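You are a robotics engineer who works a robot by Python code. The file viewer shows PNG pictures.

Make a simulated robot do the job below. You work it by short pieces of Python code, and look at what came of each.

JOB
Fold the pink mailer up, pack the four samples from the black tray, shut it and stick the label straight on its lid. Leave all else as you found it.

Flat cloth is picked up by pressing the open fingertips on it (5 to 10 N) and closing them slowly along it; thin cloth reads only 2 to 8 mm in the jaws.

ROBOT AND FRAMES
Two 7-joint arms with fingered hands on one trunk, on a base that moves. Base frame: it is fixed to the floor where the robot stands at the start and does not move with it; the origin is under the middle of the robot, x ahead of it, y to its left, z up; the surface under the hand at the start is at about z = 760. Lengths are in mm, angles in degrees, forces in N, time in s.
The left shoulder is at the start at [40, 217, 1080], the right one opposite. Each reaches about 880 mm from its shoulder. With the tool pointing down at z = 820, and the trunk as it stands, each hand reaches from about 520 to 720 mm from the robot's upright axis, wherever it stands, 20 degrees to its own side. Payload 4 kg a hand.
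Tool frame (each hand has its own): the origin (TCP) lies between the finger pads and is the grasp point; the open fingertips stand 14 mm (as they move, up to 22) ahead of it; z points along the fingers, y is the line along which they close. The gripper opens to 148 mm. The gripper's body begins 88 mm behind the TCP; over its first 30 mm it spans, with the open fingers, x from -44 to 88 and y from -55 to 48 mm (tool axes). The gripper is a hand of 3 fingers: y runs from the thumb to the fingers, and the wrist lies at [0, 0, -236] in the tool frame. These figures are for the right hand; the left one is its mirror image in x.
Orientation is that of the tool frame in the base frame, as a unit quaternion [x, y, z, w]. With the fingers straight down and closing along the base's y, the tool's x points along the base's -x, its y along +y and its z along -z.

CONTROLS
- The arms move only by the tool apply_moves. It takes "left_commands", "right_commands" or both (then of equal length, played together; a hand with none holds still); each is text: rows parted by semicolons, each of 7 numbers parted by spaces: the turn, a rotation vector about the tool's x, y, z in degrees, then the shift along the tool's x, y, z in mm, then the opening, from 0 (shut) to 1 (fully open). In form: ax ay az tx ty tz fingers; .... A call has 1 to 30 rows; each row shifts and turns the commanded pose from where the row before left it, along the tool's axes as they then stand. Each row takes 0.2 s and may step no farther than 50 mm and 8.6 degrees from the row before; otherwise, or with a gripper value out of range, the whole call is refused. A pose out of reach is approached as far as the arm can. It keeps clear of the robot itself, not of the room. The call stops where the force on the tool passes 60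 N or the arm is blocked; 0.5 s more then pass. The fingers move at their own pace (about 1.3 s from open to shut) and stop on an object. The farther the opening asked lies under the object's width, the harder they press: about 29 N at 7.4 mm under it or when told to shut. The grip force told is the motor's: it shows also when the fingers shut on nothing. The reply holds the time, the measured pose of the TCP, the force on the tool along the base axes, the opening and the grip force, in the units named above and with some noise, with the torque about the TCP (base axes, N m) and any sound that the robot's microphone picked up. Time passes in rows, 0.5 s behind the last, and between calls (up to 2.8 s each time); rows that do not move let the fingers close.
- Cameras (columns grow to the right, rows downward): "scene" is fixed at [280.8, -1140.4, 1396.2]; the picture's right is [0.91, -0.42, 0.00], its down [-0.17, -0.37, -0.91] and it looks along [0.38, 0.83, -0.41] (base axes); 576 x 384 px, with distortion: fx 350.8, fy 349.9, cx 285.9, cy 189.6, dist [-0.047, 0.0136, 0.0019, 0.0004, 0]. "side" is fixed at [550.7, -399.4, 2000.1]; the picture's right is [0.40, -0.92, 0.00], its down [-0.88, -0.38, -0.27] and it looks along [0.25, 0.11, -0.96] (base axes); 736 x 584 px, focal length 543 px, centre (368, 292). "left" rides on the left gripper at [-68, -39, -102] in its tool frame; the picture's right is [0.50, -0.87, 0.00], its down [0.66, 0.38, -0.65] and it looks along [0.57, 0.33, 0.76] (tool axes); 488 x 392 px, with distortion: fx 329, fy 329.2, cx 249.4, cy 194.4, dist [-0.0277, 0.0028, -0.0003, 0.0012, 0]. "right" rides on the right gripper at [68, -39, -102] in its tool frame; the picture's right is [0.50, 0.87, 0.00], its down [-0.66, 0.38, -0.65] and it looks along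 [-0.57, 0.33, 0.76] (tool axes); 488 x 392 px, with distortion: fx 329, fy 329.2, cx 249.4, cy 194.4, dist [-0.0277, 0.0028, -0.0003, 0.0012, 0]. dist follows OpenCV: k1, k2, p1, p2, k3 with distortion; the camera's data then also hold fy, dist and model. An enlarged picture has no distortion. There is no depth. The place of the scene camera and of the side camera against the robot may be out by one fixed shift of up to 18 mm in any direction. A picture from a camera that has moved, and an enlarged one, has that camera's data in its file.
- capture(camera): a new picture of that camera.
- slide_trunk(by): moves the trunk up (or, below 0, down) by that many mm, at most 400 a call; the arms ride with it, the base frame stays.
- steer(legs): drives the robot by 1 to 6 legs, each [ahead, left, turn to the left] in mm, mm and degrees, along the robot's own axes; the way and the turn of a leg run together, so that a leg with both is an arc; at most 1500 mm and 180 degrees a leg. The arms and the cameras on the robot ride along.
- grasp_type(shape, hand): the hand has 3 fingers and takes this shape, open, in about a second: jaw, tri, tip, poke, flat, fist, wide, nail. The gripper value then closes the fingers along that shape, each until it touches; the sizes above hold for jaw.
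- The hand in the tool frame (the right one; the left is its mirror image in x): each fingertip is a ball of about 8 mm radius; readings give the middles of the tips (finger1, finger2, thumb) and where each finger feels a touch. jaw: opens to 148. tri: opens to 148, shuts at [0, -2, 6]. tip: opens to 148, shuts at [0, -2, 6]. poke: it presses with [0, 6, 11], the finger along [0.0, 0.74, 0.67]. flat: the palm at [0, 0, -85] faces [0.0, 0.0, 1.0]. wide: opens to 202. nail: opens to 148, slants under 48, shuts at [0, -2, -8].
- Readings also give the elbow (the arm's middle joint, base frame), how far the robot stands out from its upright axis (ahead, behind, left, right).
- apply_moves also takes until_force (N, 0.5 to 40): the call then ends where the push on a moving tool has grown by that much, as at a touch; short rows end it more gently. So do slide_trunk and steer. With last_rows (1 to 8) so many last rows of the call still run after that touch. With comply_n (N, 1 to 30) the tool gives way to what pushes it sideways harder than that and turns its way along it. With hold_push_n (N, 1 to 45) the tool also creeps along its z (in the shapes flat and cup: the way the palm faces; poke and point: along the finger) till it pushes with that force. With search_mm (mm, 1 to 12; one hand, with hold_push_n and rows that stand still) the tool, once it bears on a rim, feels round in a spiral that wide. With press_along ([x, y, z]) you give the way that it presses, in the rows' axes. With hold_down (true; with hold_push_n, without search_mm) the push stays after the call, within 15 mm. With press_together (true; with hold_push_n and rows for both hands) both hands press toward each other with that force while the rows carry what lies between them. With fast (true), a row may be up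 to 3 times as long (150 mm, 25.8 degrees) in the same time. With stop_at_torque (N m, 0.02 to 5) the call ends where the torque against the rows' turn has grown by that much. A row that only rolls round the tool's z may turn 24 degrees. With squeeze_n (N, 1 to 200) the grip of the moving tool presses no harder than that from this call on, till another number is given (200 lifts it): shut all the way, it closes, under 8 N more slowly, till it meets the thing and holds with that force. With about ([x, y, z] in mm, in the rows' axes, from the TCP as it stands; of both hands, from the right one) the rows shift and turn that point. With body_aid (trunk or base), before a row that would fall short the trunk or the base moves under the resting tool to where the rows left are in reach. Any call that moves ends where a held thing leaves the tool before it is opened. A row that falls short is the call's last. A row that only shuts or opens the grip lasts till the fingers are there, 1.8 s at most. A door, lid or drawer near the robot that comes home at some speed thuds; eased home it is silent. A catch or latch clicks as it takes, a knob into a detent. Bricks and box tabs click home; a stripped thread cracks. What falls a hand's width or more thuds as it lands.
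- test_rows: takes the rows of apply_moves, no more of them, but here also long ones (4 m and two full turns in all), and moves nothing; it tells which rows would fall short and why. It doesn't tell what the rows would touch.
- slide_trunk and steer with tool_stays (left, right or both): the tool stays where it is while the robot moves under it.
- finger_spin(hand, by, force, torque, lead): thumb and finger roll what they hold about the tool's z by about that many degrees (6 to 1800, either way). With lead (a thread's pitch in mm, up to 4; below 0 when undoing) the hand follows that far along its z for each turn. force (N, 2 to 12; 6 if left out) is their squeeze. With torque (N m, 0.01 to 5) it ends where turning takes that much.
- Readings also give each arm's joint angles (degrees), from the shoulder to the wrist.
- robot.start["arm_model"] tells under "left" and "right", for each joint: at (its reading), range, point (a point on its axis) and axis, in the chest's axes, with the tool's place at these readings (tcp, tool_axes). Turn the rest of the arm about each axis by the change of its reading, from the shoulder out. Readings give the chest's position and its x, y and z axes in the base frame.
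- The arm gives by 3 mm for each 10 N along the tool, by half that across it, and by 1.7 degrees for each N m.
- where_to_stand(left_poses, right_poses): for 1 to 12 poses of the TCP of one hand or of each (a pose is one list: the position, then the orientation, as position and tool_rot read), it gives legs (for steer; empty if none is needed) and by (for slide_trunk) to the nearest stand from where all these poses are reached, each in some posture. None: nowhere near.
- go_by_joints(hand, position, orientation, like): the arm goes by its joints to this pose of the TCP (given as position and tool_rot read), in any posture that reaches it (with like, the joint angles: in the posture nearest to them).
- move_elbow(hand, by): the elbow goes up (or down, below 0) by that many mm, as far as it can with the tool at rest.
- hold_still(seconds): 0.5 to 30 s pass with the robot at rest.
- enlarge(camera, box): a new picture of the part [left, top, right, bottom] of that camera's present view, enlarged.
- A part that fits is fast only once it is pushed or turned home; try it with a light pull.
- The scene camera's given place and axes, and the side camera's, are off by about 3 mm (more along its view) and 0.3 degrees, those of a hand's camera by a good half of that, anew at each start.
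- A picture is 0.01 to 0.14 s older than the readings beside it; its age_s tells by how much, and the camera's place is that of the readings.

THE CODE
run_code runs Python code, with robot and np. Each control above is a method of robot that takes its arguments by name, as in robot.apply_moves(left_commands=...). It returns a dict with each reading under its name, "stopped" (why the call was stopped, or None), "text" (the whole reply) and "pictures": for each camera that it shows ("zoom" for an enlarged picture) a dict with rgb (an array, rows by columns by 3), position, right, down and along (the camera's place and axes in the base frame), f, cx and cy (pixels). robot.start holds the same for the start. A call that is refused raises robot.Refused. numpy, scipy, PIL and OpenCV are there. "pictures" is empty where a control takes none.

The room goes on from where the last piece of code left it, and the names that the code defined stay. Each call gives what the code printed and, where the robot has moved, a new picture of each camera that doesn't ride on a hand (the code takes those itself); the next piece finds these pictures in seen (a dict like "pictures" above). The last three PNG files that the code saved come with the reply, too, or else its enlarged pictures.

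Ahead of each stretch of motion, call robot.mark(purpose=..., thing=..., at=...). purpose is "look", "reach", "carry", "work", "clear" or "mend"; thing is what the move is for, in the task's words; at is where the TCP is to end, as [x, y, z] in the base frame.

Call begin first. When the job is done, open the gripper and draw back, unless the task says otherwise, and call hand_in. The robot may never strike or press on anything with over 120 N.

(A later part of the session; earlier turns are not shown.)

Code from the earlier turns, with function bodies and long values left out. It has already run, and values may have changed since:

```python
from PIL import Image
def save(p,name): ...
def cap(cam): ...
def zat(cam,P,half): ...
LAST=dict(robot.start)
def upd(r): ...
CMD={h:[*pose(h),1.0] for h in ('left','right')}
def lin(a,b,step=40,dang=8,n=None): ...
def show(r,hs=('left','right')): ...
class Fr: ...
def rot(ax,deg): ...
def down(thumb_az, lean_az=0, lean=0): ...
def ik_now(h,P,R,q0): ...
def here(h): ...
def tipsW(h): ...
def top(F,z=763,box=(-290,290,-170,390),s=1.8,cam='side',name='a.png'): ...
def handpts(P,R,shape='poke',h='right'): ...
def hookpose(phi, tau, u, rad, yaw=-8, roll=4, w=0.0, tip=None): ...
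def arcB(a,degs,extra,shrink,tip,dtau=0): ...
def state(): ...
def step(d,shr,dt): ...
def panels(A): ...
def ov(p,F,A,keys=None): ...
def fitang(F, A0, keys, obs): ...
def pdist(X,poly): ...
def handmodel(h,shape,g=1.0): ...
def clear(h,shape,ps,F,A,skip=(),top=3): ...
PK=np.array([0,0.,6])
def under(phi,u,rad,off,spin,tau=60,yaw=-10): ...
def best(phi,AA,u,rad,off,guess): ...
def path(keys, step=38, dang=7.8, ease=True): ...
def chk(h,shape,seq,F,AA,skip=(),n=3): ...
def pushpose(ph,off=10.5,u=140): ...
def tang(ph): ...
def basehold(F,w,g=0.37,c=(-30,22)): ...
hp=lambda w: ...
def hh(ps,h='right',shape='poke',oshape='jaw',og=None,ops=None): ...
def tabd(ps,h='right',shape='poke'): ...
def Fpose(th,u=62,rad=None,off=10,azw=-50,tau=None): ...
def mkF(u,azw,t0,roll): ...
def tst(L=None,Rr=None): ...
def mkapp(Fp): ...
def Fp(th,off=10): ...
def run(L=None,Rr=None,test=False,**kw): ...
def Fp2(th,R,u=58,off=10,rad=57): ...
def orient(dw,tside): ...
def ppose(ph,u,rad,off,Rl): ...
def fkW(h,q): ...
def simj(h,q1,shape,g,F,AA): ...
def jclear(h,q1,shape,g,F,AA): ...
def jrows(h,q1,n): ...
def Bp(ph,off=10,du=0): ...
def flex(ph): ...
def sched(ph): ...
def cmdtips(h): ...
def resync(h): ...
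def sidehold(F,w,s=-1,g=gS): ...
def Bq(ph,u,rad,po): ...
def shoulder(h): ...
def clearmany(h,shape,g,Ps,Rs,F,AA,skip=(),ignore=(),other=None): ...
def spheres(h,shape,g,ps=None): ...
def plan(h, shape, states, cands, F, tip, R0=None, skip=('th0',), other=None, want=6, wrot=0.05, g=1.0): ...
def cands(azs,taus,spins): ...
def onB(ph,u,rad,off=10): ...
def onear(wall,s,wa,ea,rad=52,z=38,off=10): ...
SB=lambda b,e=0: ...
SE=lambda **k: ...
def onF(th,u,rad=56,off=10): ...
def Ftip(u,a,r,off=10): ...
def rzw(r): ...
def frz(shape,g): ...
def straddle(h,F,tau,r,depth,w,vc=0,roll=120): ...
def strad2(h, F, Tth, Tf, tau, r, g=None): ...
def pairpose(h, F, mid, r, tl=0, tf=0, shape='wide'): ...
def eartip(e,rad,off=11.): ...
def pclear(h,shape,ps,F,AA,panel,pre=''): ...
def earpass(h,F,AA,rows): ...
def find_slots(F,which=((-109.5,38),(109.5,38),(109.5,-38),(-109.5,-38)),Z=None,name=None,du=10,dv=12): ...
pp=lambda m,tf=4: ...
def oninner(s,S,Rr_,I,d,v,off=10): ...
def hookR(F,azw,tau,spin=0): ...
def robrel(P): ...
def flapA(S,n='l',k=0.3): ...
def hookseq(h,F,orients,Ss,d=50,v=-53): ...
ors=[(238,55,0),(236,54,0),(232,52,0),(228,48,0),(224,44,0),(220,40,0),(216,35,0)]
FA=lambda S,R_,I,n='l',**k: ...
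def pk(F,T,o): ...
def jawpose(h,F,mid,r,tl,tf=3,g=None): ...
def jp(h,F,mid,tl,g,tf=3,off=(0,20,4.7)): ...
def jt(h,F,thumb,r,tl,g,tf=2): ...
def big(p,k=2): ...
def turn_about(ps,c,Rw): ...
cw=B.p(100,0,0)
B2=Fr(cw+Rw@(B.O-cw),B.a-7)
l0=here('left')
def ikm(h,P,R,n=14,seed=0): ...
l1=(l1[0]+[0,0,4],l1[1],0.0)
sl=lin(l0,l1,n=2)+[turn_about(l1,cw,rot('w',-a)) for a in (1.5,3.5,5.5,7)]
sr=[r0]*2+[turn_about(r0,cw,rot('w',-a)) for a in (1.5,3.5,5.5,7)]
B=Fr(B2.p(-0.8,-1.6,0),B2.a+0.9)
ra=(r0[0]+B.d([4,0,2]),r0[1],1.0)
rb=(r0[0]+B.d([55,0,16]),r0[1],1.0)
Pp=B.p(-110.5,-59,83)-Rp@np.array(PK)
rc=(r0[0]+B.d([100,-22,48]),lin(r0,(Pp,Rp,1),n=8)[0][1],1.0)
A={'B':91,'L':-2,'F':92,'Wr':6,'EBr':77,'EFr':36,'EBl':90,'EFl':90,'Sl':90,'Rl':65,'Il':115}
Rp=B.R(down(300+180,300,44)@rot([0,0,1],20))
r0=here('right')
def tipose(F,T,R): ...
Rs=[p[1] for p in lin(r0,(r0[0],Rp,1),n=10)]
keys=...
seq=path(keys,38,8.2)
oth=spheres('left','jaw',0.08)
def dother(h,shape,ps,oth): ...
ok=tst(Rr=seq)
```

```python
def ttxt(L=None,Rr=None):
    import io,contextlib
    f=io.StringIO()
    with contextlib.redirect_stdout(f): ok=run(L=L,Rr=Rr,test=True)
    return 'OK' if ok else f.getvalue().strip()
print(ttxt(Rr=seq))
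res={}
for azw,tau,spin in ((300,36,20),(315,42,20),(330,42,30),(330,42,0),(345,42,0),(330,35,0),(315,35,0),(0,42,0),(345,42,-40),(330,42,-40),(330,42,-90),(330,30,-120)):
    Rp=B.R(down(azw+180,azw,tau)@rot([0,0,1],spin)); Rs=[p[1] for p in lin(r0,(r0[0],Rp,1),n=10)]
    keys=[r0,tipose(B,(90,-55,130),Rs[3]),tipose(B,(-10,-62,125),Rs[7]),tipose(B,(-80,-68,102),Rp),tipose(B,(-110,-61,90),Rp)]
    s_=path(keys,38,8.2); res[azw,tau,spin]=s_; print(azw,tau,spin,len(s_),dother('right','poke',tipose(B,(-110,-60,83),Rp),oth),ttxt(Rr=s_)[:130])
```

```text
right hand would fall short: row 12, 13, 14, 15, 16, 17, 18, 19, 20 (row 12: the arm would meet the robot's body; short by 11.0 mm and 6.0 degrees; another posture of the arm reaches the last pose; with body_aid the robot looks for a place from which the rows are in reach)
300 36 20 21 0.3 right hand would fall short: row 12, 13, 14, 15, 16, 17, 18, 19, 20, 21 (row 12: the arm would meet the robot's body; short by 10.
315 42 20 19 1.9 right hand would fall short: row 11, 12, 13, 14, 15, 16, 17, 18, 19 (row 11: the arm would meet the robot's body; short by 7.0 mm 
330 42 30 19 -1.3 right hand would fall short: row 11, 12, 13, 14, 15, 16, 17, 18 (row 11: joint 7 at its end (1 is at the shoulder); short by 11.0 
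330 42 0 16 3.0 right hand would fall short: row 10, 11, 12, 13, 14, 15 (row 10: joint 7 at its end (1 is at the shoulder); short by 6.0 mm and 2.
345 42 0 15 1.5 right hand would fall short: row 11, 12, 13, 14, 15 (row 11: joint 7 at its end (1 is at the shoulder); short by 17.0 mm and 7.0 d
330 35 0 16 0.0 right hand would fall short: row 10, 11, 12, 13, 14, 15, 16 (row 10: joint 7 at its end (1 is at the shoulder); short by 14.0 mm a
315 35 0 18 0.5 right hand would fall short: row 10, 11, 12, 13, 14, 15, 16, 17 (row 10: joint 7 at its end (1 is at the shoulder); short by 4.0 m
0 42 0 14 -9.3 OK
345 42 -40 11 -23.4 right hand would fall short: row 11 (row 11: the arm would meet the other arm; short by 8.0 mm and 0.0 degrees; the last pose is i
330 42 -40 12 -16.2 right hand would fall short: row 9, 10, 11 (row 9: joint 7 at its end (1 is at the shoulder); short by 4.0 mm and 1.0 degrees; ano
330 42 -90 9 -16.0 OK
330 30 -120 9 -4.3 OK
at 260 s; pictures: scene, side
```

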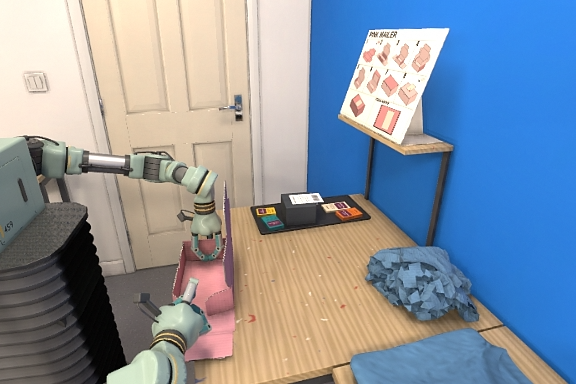

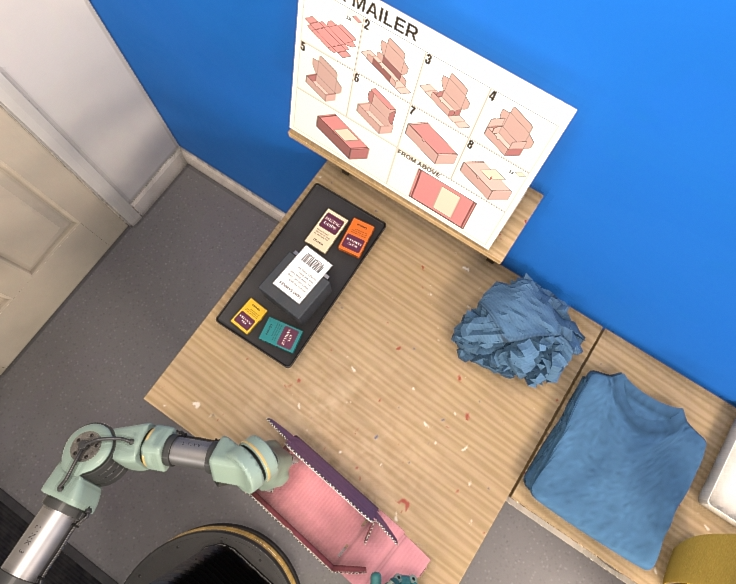

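```python
q0=np.array(LAST['right_joint angles'])
def via_joints(h,q0,q1,n): return [fkW(h,q0+(q1-q0)*k/n)[1] for k in range(1,n)]
for azw,tau,spin in ((315,44,20),(315,44,0),(300,44,20),(330,44,15)):
    Rp=B.R(down(azw+180,azw,tau)@rot([0,0,1],spin)); G=tipose(B,(-110,-61,90),Rp)
    for seed in ([76,16,-86,122,65,-95,-43],[45,3,-50,122,67,-128,-100]):
        q1,e=ik_now('right',G[0],G[1],np.array(seed,float)); Rs=via_joints('right',q0,q1,5)
        keys=[r0]+[tipose(B,T,R_) for T,R_ in zip(((150,-45,135),(85,-60,140),(15,-66,132),(-55,-70,112)),Rs)]+[G]
        s_=path(keys,38,8.2); res[azw,tau,spin,seed[0]]=s_; print(azw,tau,spin,np.round(q1),len(s_),dother('right','poke',tipose(B,(-110,-60,83),Rp),oth),min(dother('right','poke',p,oth) for p in s_),ttxt(Rr=s_)[:150])
```

```text
315 44 20 [ 80.  19. -89. 122.  66. -86. -70.] 28 3.0 3.3 OK
315 44 20 [  42.    2.  -45.  122.   73. -129.  -91.] 28 3.0 3.3 OK
315 44 0 [ 83.  19. -93. 122.  65. -82. -88.] 30 5.3 4.9 OK
315 44 0 [  46.    6.  -50.  122.   73. -124. -109.] 30 5.3 4.9 OK
300 44 20 [  81.   12.  -91.  123.   70. -104.  -45.] 27 5.4 4.7 OK
300 44 20 [  40.   -4.  -48.  123.   67. -144.  -73.] 27 5.4 4.7 OK
330 44 15 [  82.   23.  -90.  118.   70.  -67. -102.] 29 1.0 1.7 OK
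330 44 15 [  46.    8.  -44.  118.   81. -115. -115.] 29 1.0 1.7 OK
at 260 s; pictures: scene, side
```

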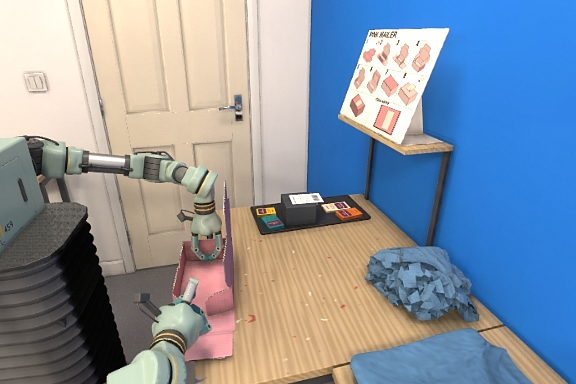

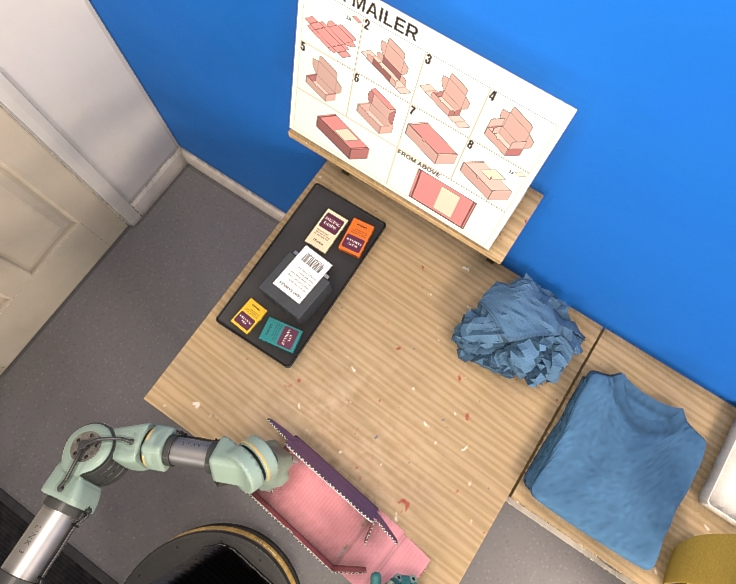

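```python
seq=res[300,44,20,76]; chk('right','poke',seq,B,A)
robot.mark(purpose='reach',thing='top of the left side wall of the pink mailer',at=seq[-1][0].round().tolist())
r=run(Rr=seq); show(r); print([B.inv(t).round(1) for t in tipsW('right')])
Image.fromarray(big({'rgb':ov(cap('right'),B,A,['Sl','Rl','Il','F'])})).save('a.png'); Image.fromarray(big({'rgb':ov(cap('left'),B,A,['Sl','Rl','Il','F'])})).save('b.png'); Image.fromarray(ov(zat('scene',B.p(-110,-40,70),40),B,A,['Sl','Rl','F'])).save('c.png')
```

```text
clearance [(7.0, 'th0.0', 'Il', 26), (9.6, 'th0.0', 'Il', 25), (16.7, 'th0.0', 'Il', 24)]
stopped: None t 267.2
left P [442.3, -250.5, 779.1] F [-0.8, 2.0, 6.3] T [0.07, -0.03, 0.01] w 20.0 g 12.1 q [73.0, 22.0, -74.0, 86.0, 114.0, -117.0, 7.0]
right P [382.2, -228.0, 856.2] F [-0.4, -0.4, 0.7] T [0.0, -0.01, 0.0] w 0.0 g 0.1 q [52.0, 4.0, -60.0, 122.0, 71.0, -134.0, -61.0]
   left_touch : [None, None, [0.3, -11.5, 3.5]]
   right joints allow a turn about the tool's z of : [70.0, -170.0]
[array([-81.6, -86.6, 108.2]), array([-111. ,  -93.5,  115.3]), array([-110.5,  -59.6,   91.2])]
at 267 s; pictures: scene, side, a.png, b.png, c.png
```

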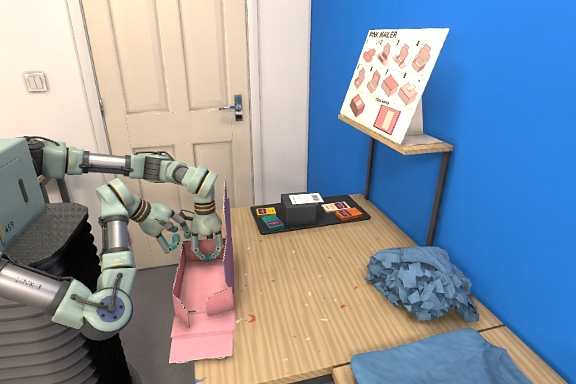

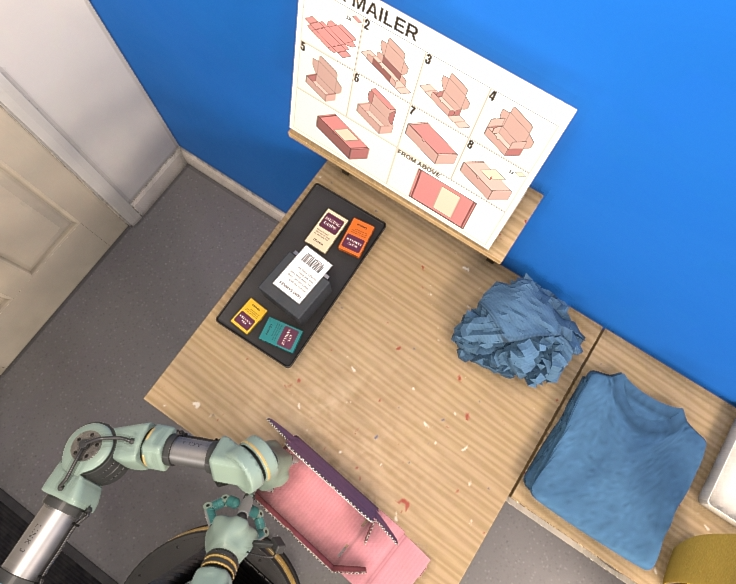

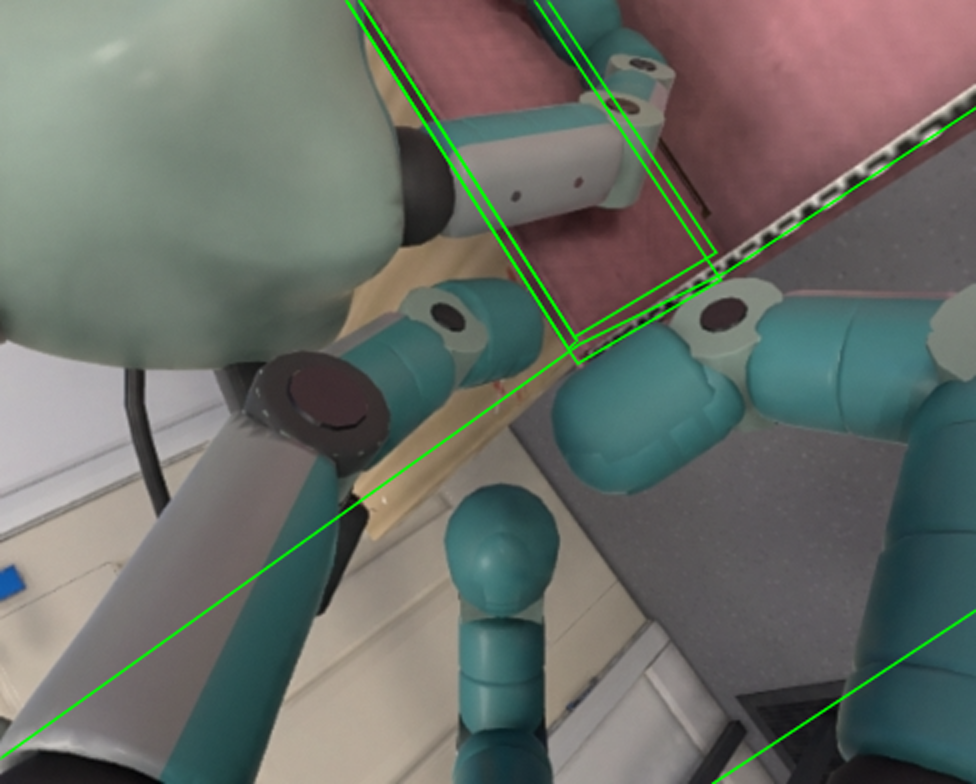

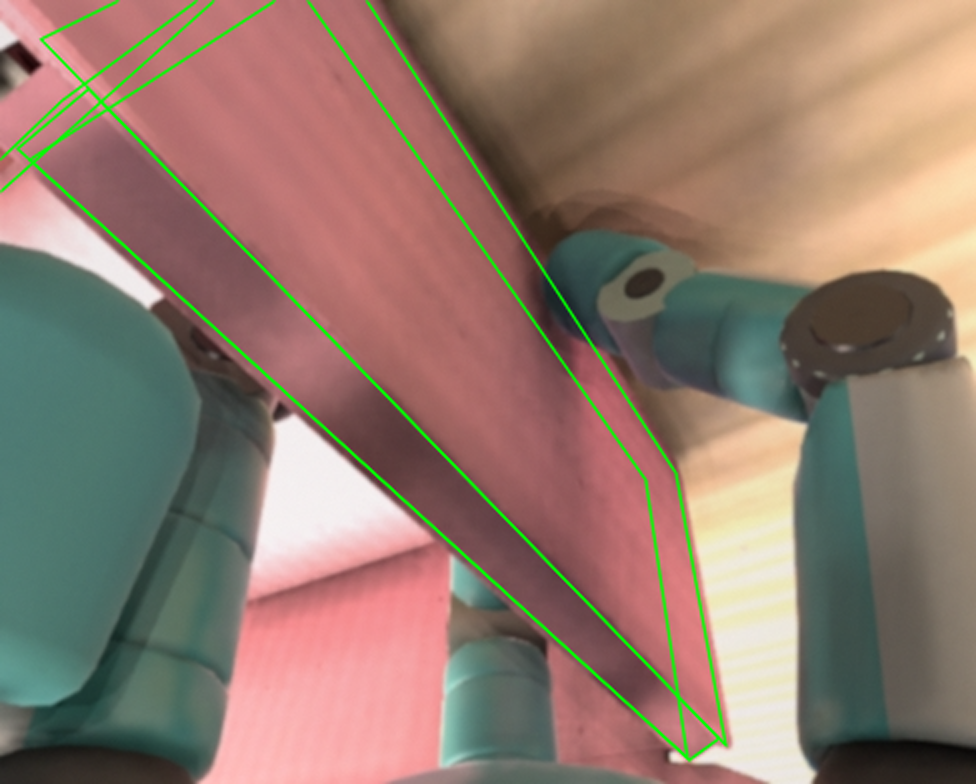

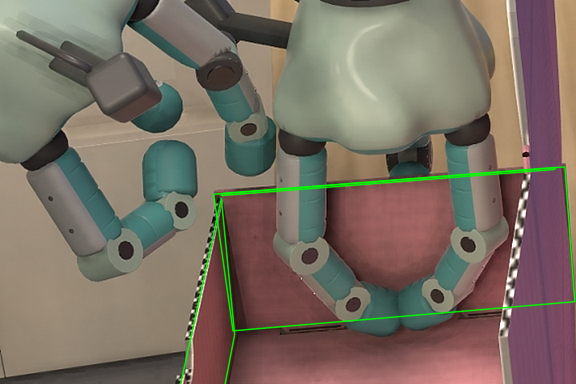

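```python
r0=here('right'); r1=(r0[0]+B.d([0.3,2,-6]),r0[1],1.0); r2=(r1[0]+[0,0,-21],r0[1],1.0)
robot.mark(purpose='work',thing='tabs of the left side wall of the pink mailer',at=(r1[0]+[0,0,-6]).round().tolist())
r=run(Rr=[r1]+lin(r1,r2,n=7),until_force=22); show(r); print([B.inv(t).round(1) for t in tipsW('right')],LAST['right_fingertips'])
save(zat('scene',B.p(-110,-20,35),30),'c.png'); Image.fromarray(big({'rgb':ov(cap('left'),B,A,['Rl'])})).save('b.png')
```

```text
stopped: stopped in row 8 (right hand): the force on the tool changed by as much as was asked; the commanded pose now lies on the row's line, as far along as the tool got t 269.5
left P [441.6, -248.3, 777.2] F [-0.2, 1.7, 2.0] T [0.04, -0.01, -0.02] w 19.4 g 11.7 q [73.0, 22.0, -74.0, 86.0, 114.0, -117.0, 7.0]
right P [382.5, -229.3, 844.8] F [0.9, -2.0, 5.0] T [-0.02, -0.06, -0.03] w 0.0 g 0.1 q [50.0, 5.0, -61.0, 123.0, 67.0, -131.0, -64.0]
   left_touch : [None, None, [0.1, -12.2, 3.3]]
   right_touch : [None, None, [3.3, 0.8, 15.3]]
   right joints allow a turn about the tool's z of : [70.0, -180.0]
   heard : click, click
   stopped in row 8 (right hand) : the force on the tool changed by as much as was asked; the commanded pose now lies on the row's line, as far along as the tool got
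[array([-80.4, -86.2,  96.1]), array([-109.7,  -93.2,  103.3]), array([-109.4,  -58.8,   79.9])] [[15.9, 10.4, -32.7], [-15.1, 9.8, -31.8], [-0.3, -0.2, 5.8]]
at 269 s; pictures: scene, side, c.png, b.png
```

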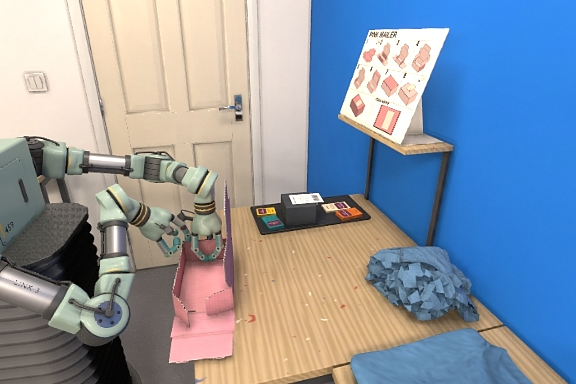

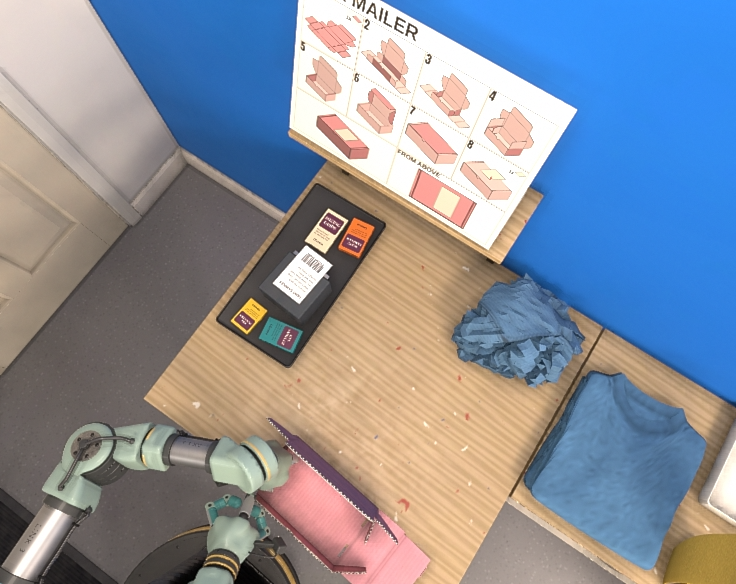

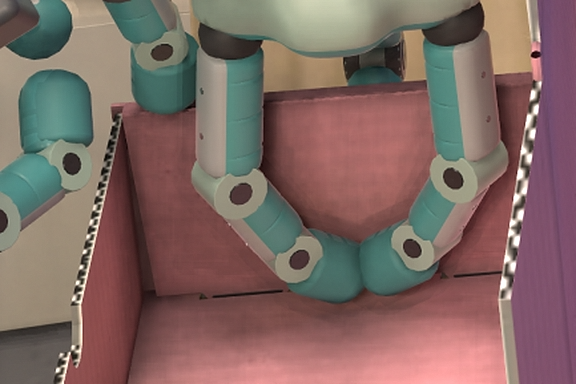

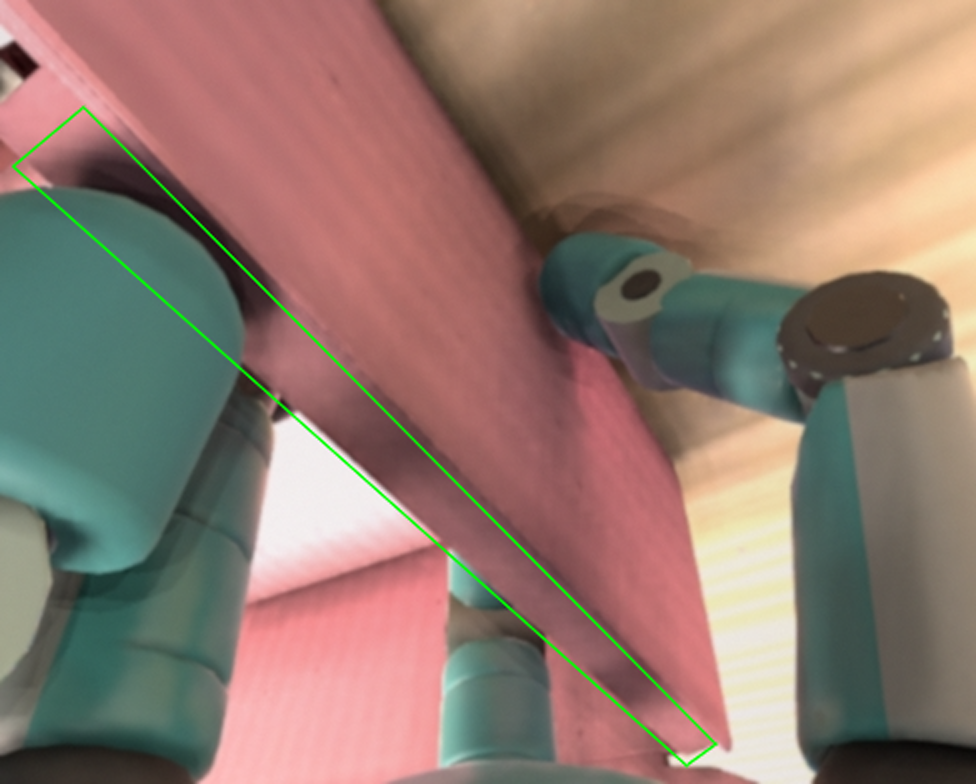

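```python
A={'B':90,'L':-2,'F':91,'Wr':6,'EBr':77,'EFr':36,'EBl':90,'EFl':90,'Sl':90,'Rl':90,'Il':90}
Z=top(B,box=(-200,300,-150,130),s=2,name='a.png')
st=[(onear('F',1,91,28,50,52),SE(EFr=36))]+[(onear('F',1,91,ea,46,52),SE(EFr=ea)) for ea in (60,90,120,142,158)]
cs=cands(range(280,351,10),range(0,41,8),range(-60,61,20))
Rh=hookR(B,302,55,0)
KE=plan('right','poke',st[::-1],cs,B,np.array(PK),R0=hookR(B,305,25,0),wrot=0.3)[::-1]
Ss=(0,12,25,40,55,70); orsR=[(540-a,t,0) for a,t,_ in ors]
H=hookseq('right',B,orsR,Ss,d=48,v=-50)
q0=np.array(LAST['right_joint angles'])
for k in [KE[0],KE[-1]]+H[::2]: q,e=ik_now('right',k[0],k[1],np.array([50,45,-55,115,90,-80,20.])); print(np.round(q),round(float(e),1),robrel(k[0]-236*k[1][:,2]))
```

```text
[((350, 32, 0), 2), ((350, 32, 0), 7), ((350, 32, 0), 12), ((350, 32, 0), 15), ((350, 32, 0), 17), ((350, 32, 0), 20)]
[ 58.  54. -56. 110. 117. -89.  -4.] 0.0 [ 460. -309. 1018.]
[ 62.  42. -60. 110. 110. -90.   8.] 0.2 [ 474. -222. 1018.]
[ 10.  66. -32. 125.  48. -41.  36.] 0.0 [ 320. -363.  890.]
[ 26.  71. -37. 129.  69. -50.  31.] 0.1 [ 337. -364.  966.]
[ 51.  62. -46. 130.  91. -76.  38.] 0.0 [ 372. -311. 1046.]
at 269 s; pictures: a.png
```

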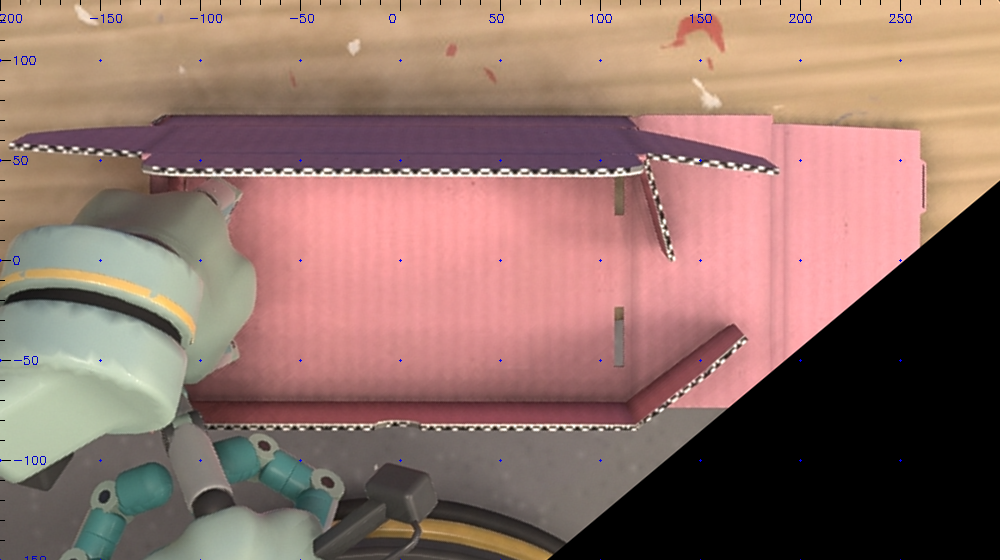

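```python
print(resync('right')); r0=here('right'); Re=KE[0][1]
G0=tipose(B,onear('F',1,91,22,52,52),Re); q1,e=ik_now('right',G0[0],G0[1],np.array([58,54,-56,110,117,-89,-4.])); Rs=via_joints('right',q0,q1,5)
keys=[r0,tipose(B,(-100,-66,100),r0[1])]+[tipose(B,T,R_) for T,R_ in zip(((-45,-72,118),(20,-72,126),(85,-72,120),(145,-72,96)),Rs)]+[G0]
seq=path(keys,38,8.2); chk('right','poke',seq[1:],B,A); print(min(dother('right','poke',p,oth) for p in seq))
l0=here('left'); sl=[l0,l0]+lin(l0,(l0[0]+[0,0,-11],l0[1],0.0),n=4)
ok=tst(L=sl,Rr=seq); print(ok,len(seq))
if ok=='OK':
    robot.mark(purpose='reach',thing='front right ear of the pink mailer',at=G0[0].round().tolist())
    r=run(L=sl,Rr=seq); show(r); print([B.inv(t).round(1) for t in tipsW('left')],B.inv(tipsW('right')[2]).round(1))
    Z=top(B,box=(-200,300,-150,130),s=2,name='a.png'); Image.fromarray(ov(zat('scene',B.p(0,0,50),75),B,A)).save('b.png')
```

```text
[ 1.2  0.5 -1.1]
clearance [(11.8, 'th0.0', 'EFr', 15), (13.3, 'th0.0', 'EFr', 14), (15.6, 'th0.0', 'EFr', 13)]
13.1
OK 17
stopped: None t 274.4
left P [443.3, -249.8, 775.4] F [-2.2, 0.9, 16.7] T [0.07, 0.05, 0.02] w 19.1 g 12.3 q [72.0, 22.0, -73.0, 85.0, 113.0, -116.0, 6.0]
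right P [303.6, -493.9, 821.3] F [0.3, 0.4, 0.6] T [-0.04, -0.01, 0.01] w 0.0 g 0.0 q [48.0, 48.0, -40.0, 111.0, 119.0, -105.0, 4.0]
   left_touch : [None, None, [0.5, -11.9, 4.0]]
   left joints allow a turn about the tool's z of : [190.0, -200.0]
   right joints allow a turn about the tool's z of : [180.0, -200.0]
[array([-100.3,   -7. ,   10.9]), array([-100.9,    3.8,   12.7]), array([-122.4,    2.1,   10.5])] [166.3 -62.6  55.3]
at 274 s; pictures: scene, side, a.png, b.png
```

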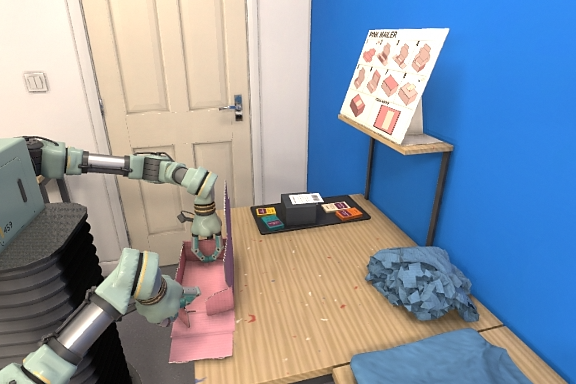

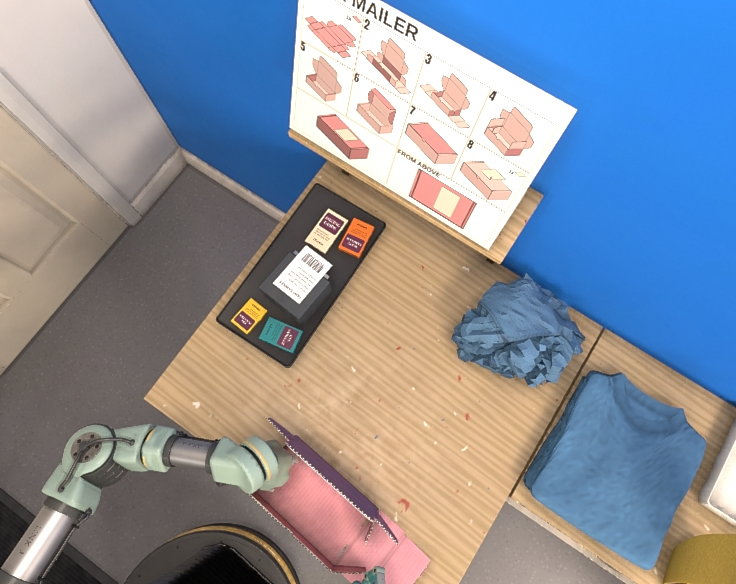

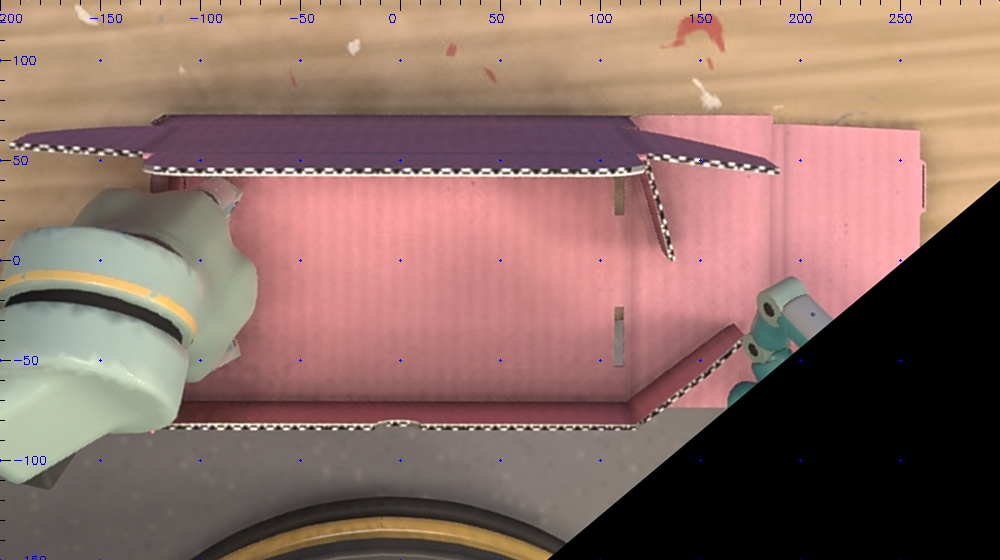

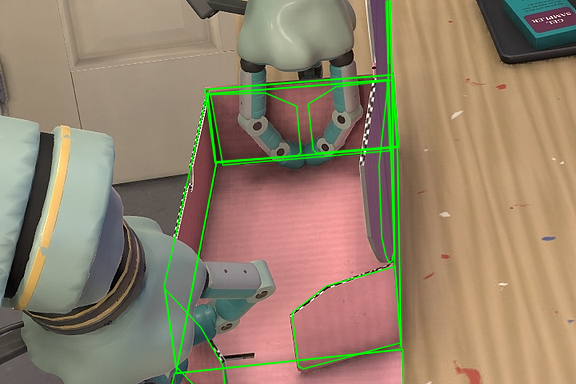

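```python
l0=here('left'); sl=[(l0[0]+[0,0,-4],l0[1],0.0)]
seq=path([here('right')]+KE,14); ok=tst(L=sl,Rr=seq); print(ok,len(seq))
if ok=='OK':
    robot.mark(purpose='work',thing='front right ear of the pink mailer',at=KE[-1][0].round().tolist())
    r=run(L=sl,Rr=seq); show(r); print(B.inv(tipsW('right')[2]).round(1))
    Z=top(B,box=(-200,300,-150,130),s=2,name='a.png'); Image.fromarray(ov(cap('right'),B,SE(EFr=158),['EFr','F','EBr'])).save('b.png'); Image.fromarray(ov(zat('scene',B.p(80,-30,50),45),B,SE(EFr=158),['EFr','F','EBr'])).save('c.png')
```

```text
OK 9
stopped: None t 276.6
left P [443.5, -249.7, 774.6] F [-2.8, 3.1, 23.7] T [0.19, 0.1, 0.05] w 19.5 g 11.7 q [72.0, 21.0, -73.0, 85.0, 113.0, -116.0, 6.0]
right P [346.3, -411.1, 818.5] F [0.4, -1.7, -0.6] T [-0.01, 0.01, 0.02] w 0.0 g 0.1 q [53.0, 36.0, -46.0, 109.0, 112.0, -106.0, 13.0]
   left_touch : [None, None, [0.0, -12.3, 3.5]]
   right_touch : [None, None, [6.5, 0.8, 6.3]]
   left joints allow a turn about the tool's z of : [190.0, -200.0]
   right joints allow a turn about the tool's z of : [170.0, -210.0]
[ 74.8 -45.1  52.5]
at 277 s; pictures: scene, side, a.png, b.png, c.png
```

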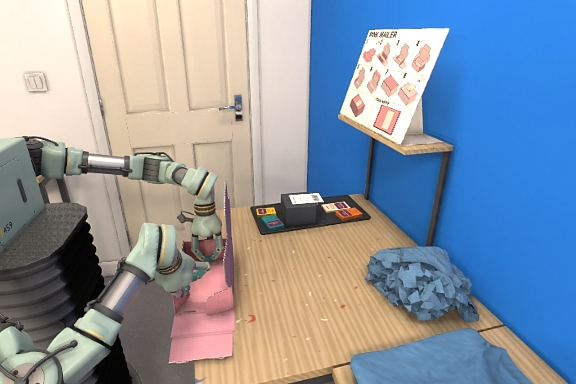

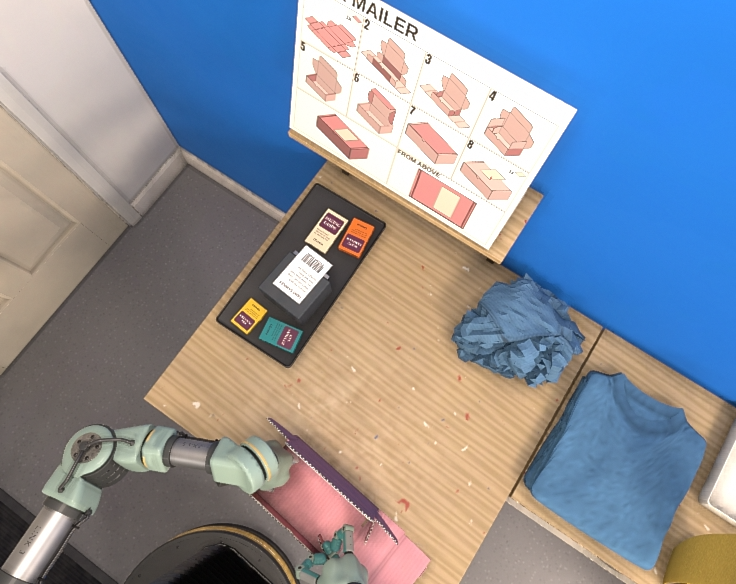

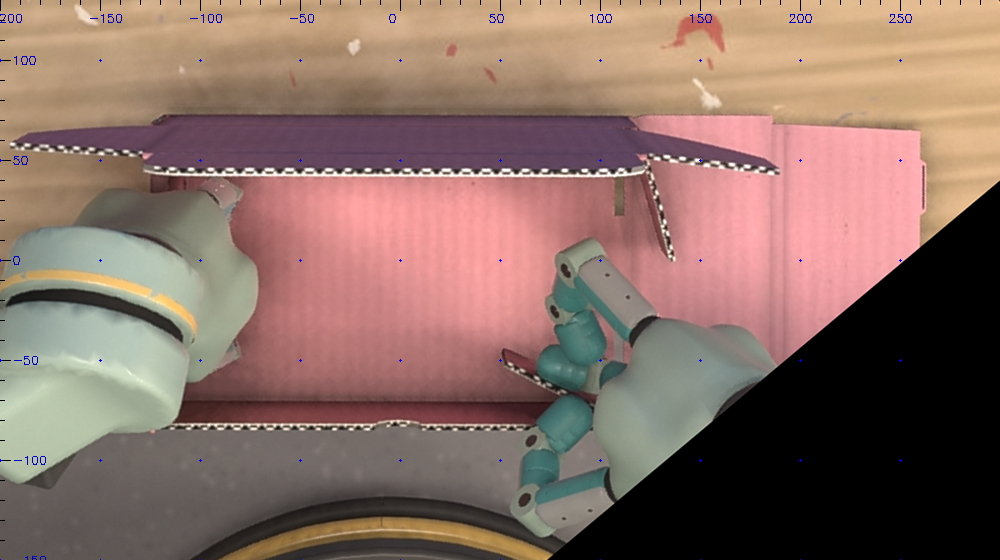

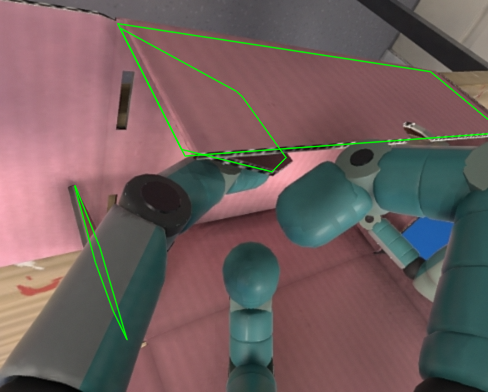

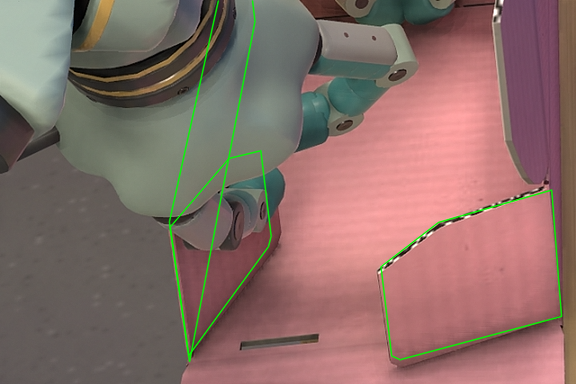

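```python
k9=tipose(B,onear('F',1,91,163,46,52),Re); Rh=H[0][1]
bk=[tipose(B,onear('F',1,91,e,47,53),Re) for e in (135,105,75)]
E1=tipose(B,(254,-88,-8),Rh); E1b=tipose(B,(252,-80,-17),Rh); E2=tipose(B,(243,-53,-16),Rh)
Em=tipose(B,(190,-62,50),lin(bk[-1],E1,n=3)[0][1]); Em2=tipose(B,(238,-88,26),lin(bk[-1],E1,n=4)[2][1])
seq=[k9]+path([k9]+bk+[Em,Em2,E1,E1b,E2],22,8)
print([float(clearmany('right','poke',1,np.array([p[0]]),p[1][None],B,SE(EFr=85)).round()[0]) for p in seq]); ok=tst(Rr=seq+path([E2]+H,15)); print(ok,len(seq))
if ok=='OK':
    robot.mark(purpose='reach',thing='right side flap of the pink mailer',at=E2[0].round().tolist())
    r=run(Rr=seq); show(r); print(B.inv(tipsW('right')[2]).round(1))
    Z=top(B,box=(-200,300,-150,130),s=2,name='a.png'); Image.fromarray(ov(cap('right'),B,SE(EFr=85))).save('b.png')
```

```text
[-2.0, -6.0, -10.0, -3.0, 17.0, 36.0, 40.0, 38.0, 33.0, 27.0, 19.0, 12.0, 13.0, 6.0, 3.0]
OK 15
stopped: None t 280.3
left P [443.5, -249.8, 774.5] F [-2.9, 2.3, 22.7] T [0.13, 0.09, 0.04] w 19.5 g 11.6 q [72.0, 21.0, -73.0, 85.0, 113.0, -116.0, 6.0]
right P [285.0, -568.5, 749.7] F [-0.2, -0.2, 0.2] T [0.01, -0.02, -0.01] w 0.0 g 0.0 q [-1.0, 47.0, -6.0, 125.0, 67.0, -63.0, 17.0]
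   left_touch : [None, None, [-0.2, -13.6, 3.6]]
   right joints allow a turn about the tool's z of : [170.0, -290.0]
[243.6 -56.1 -14.9]
at 280 s; pictures: scene, side, a.png, b.png
```

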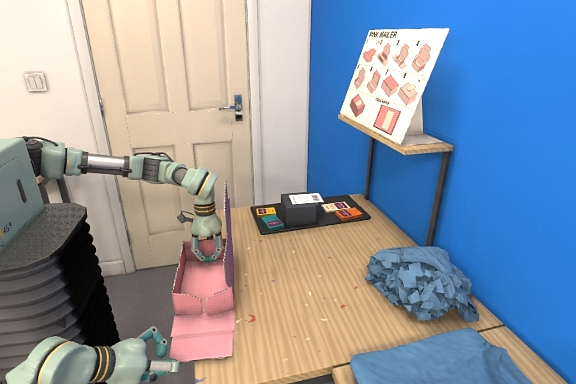

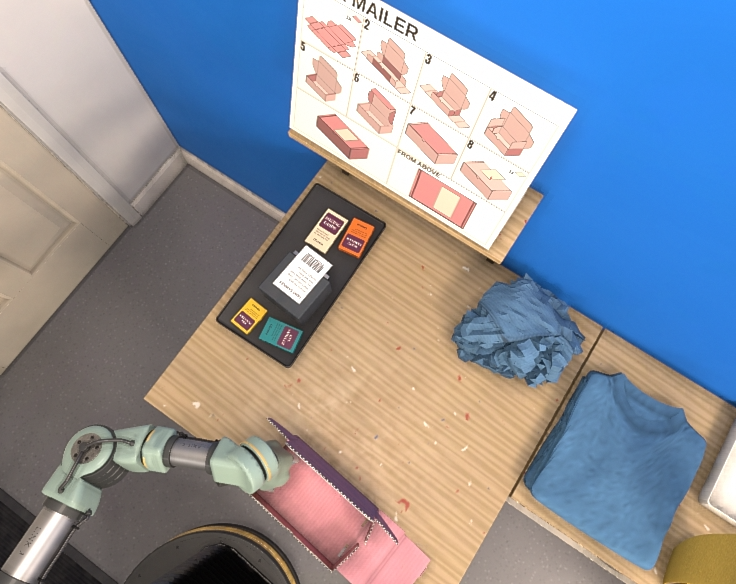

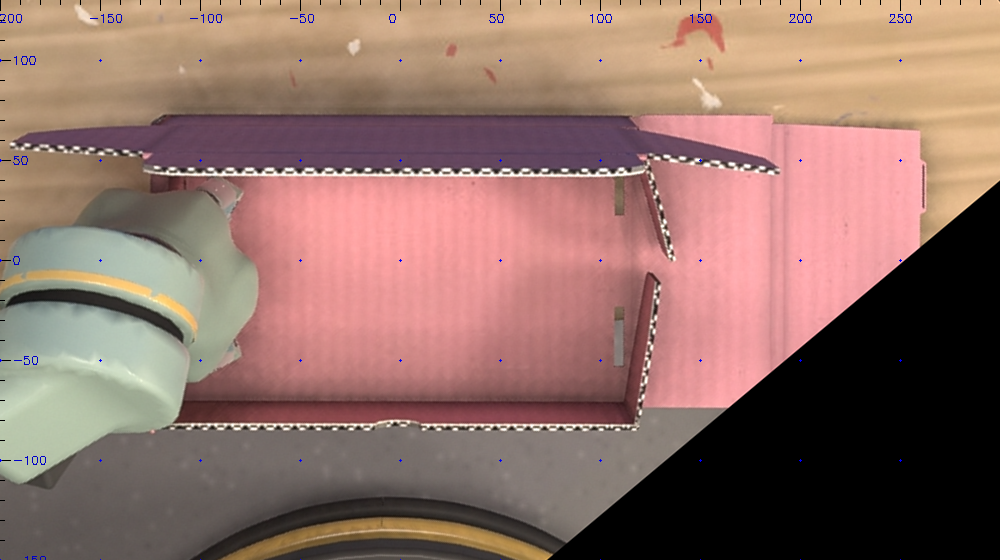

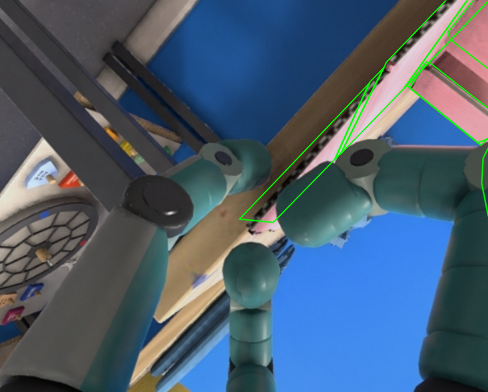

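```python
r=run(L=[here('left')]*2,squeeze_n=2); show(r,('left',)); print([B.inv(t).round(1) for t in tipsW('left')])
Z=top(B,box=(-200,300,-150,130),s=2,name='a.png'); Image.fromarray(ov(zat('scene',B.p(0,0,100),85),B,SE(EFr=82,Wr=11))).save('b.png')
```

```text
stopped: None t 281.2
left P [443.5, -249.8, 774.3] F [-3.2, 1.2, 23.2] T [0.2, 0.07, 0.03] w 20.3 g 2.6 q [72.0, 21.0, -73.0, 85.0, 113.0, -116.0, 6.0]
   left_mean force : [-3.15, 1.95, 22.75]
   left_touch : [[-7.1, -0.8, 6.9], None, [-0.7, -14.7, 7.6]]
   right_mean force : [0.04, -0.1, -0.28]
   left joints allow a turn about the tool's z of : [190.0, -200.0]
[array([-101.2,   -8.1,   11.8]), array([-101.2,    4.2,   11.6]), array([-122.2,    2.3,    8. ])]
at 281 s; pictures: scene, side, a.png, b.png
```

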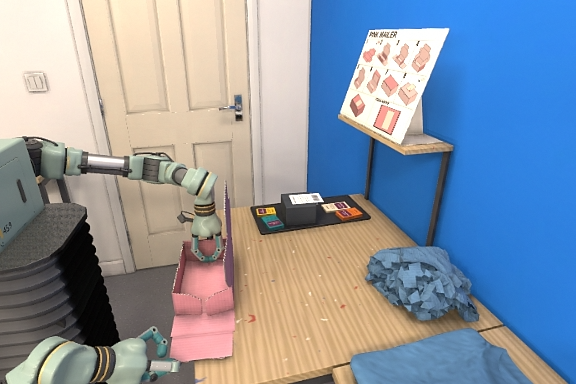

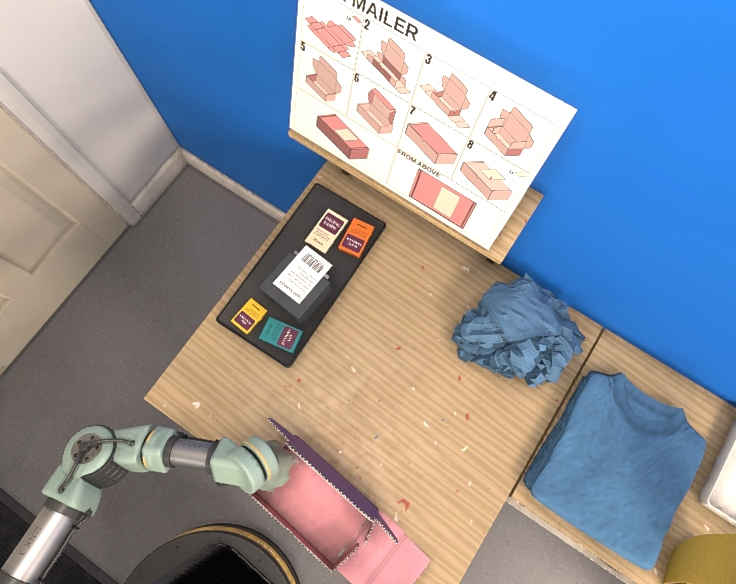

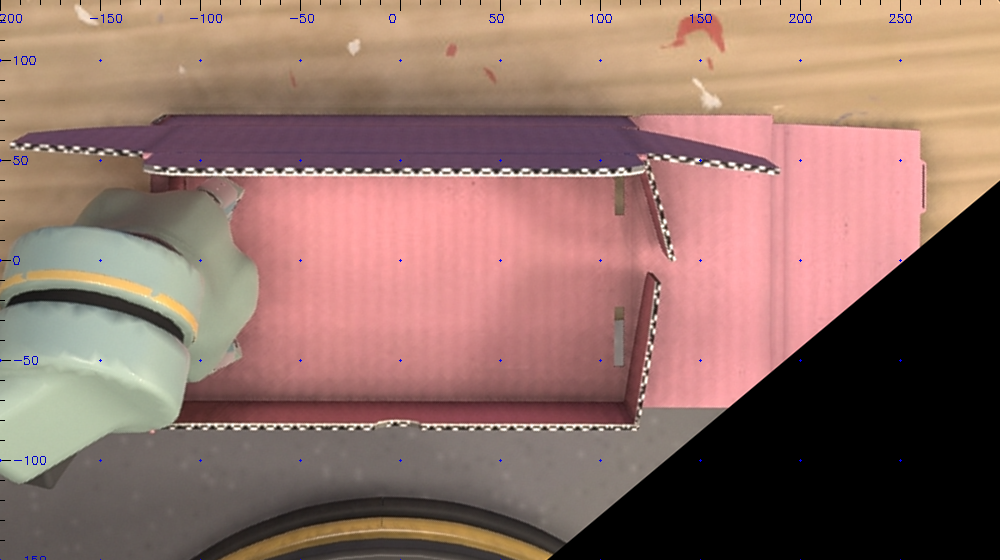

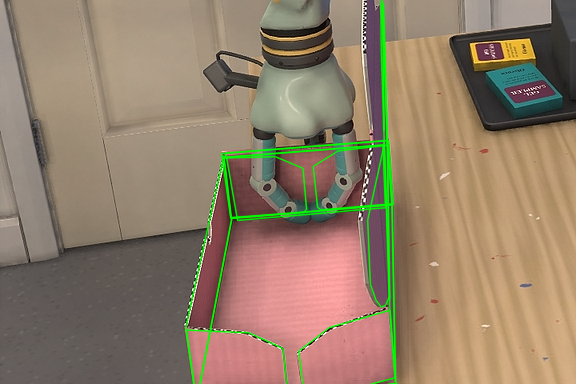

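```python
A.update(EFr=82,Wr=11)
seq=path([here('right')]+H[:4],14); ok=tst(Rr=seq); print(ok,len(seq))
if ok=='OK':
    robot.mark(purpose='work',thing='right side flap of the pink mailer',at=H[-1][0].round().tolist())
    r=run(Rr=seq); show(r); print(B.inv(tipsW('right')[2]).round(1))
    Z=top(B,box=(0,300,-100,130),s=3,name='a.png'); Image.fromarray(ov(zat('scene',B.p(130,0,70),60),B,flapA(40,'r'),['Sr','Ir','B','Wr','EBr','EFr'])).save('b.png')
```

```text
OK 9
stopped: None t 283.6
left P [443.7, -249.9, 774.8] F [-2.4, 1.9, 24.0] T [0.09, 0.05, 0.05] w 21.4 g 2.4 q [72.0, 22.0, -73.0, 85.0, 113.0, -116.0, 6.0]
right P [301.6, -533.7, 854.2] F [-1.1, -1.2, -1.1] T [0.0, -0.01, -0.02] w 0.0 g 0.0 q [27.0, 56.0, -21.0, 130.0, 89.0, -84.0, 33.0]
   left_touch : [[-4.4, 3.9, 7.8], None, [-1.2, -17.6, 9.7]]
   right_touch : [None, None, [3.8, 4.8, 5.5]]
   right joints allow a turn about the tool's z of : [140.0, -200.0]
[205.3 -50.8  89.1]
at 284 s; pictures: scene, side, a.png, b.png
```

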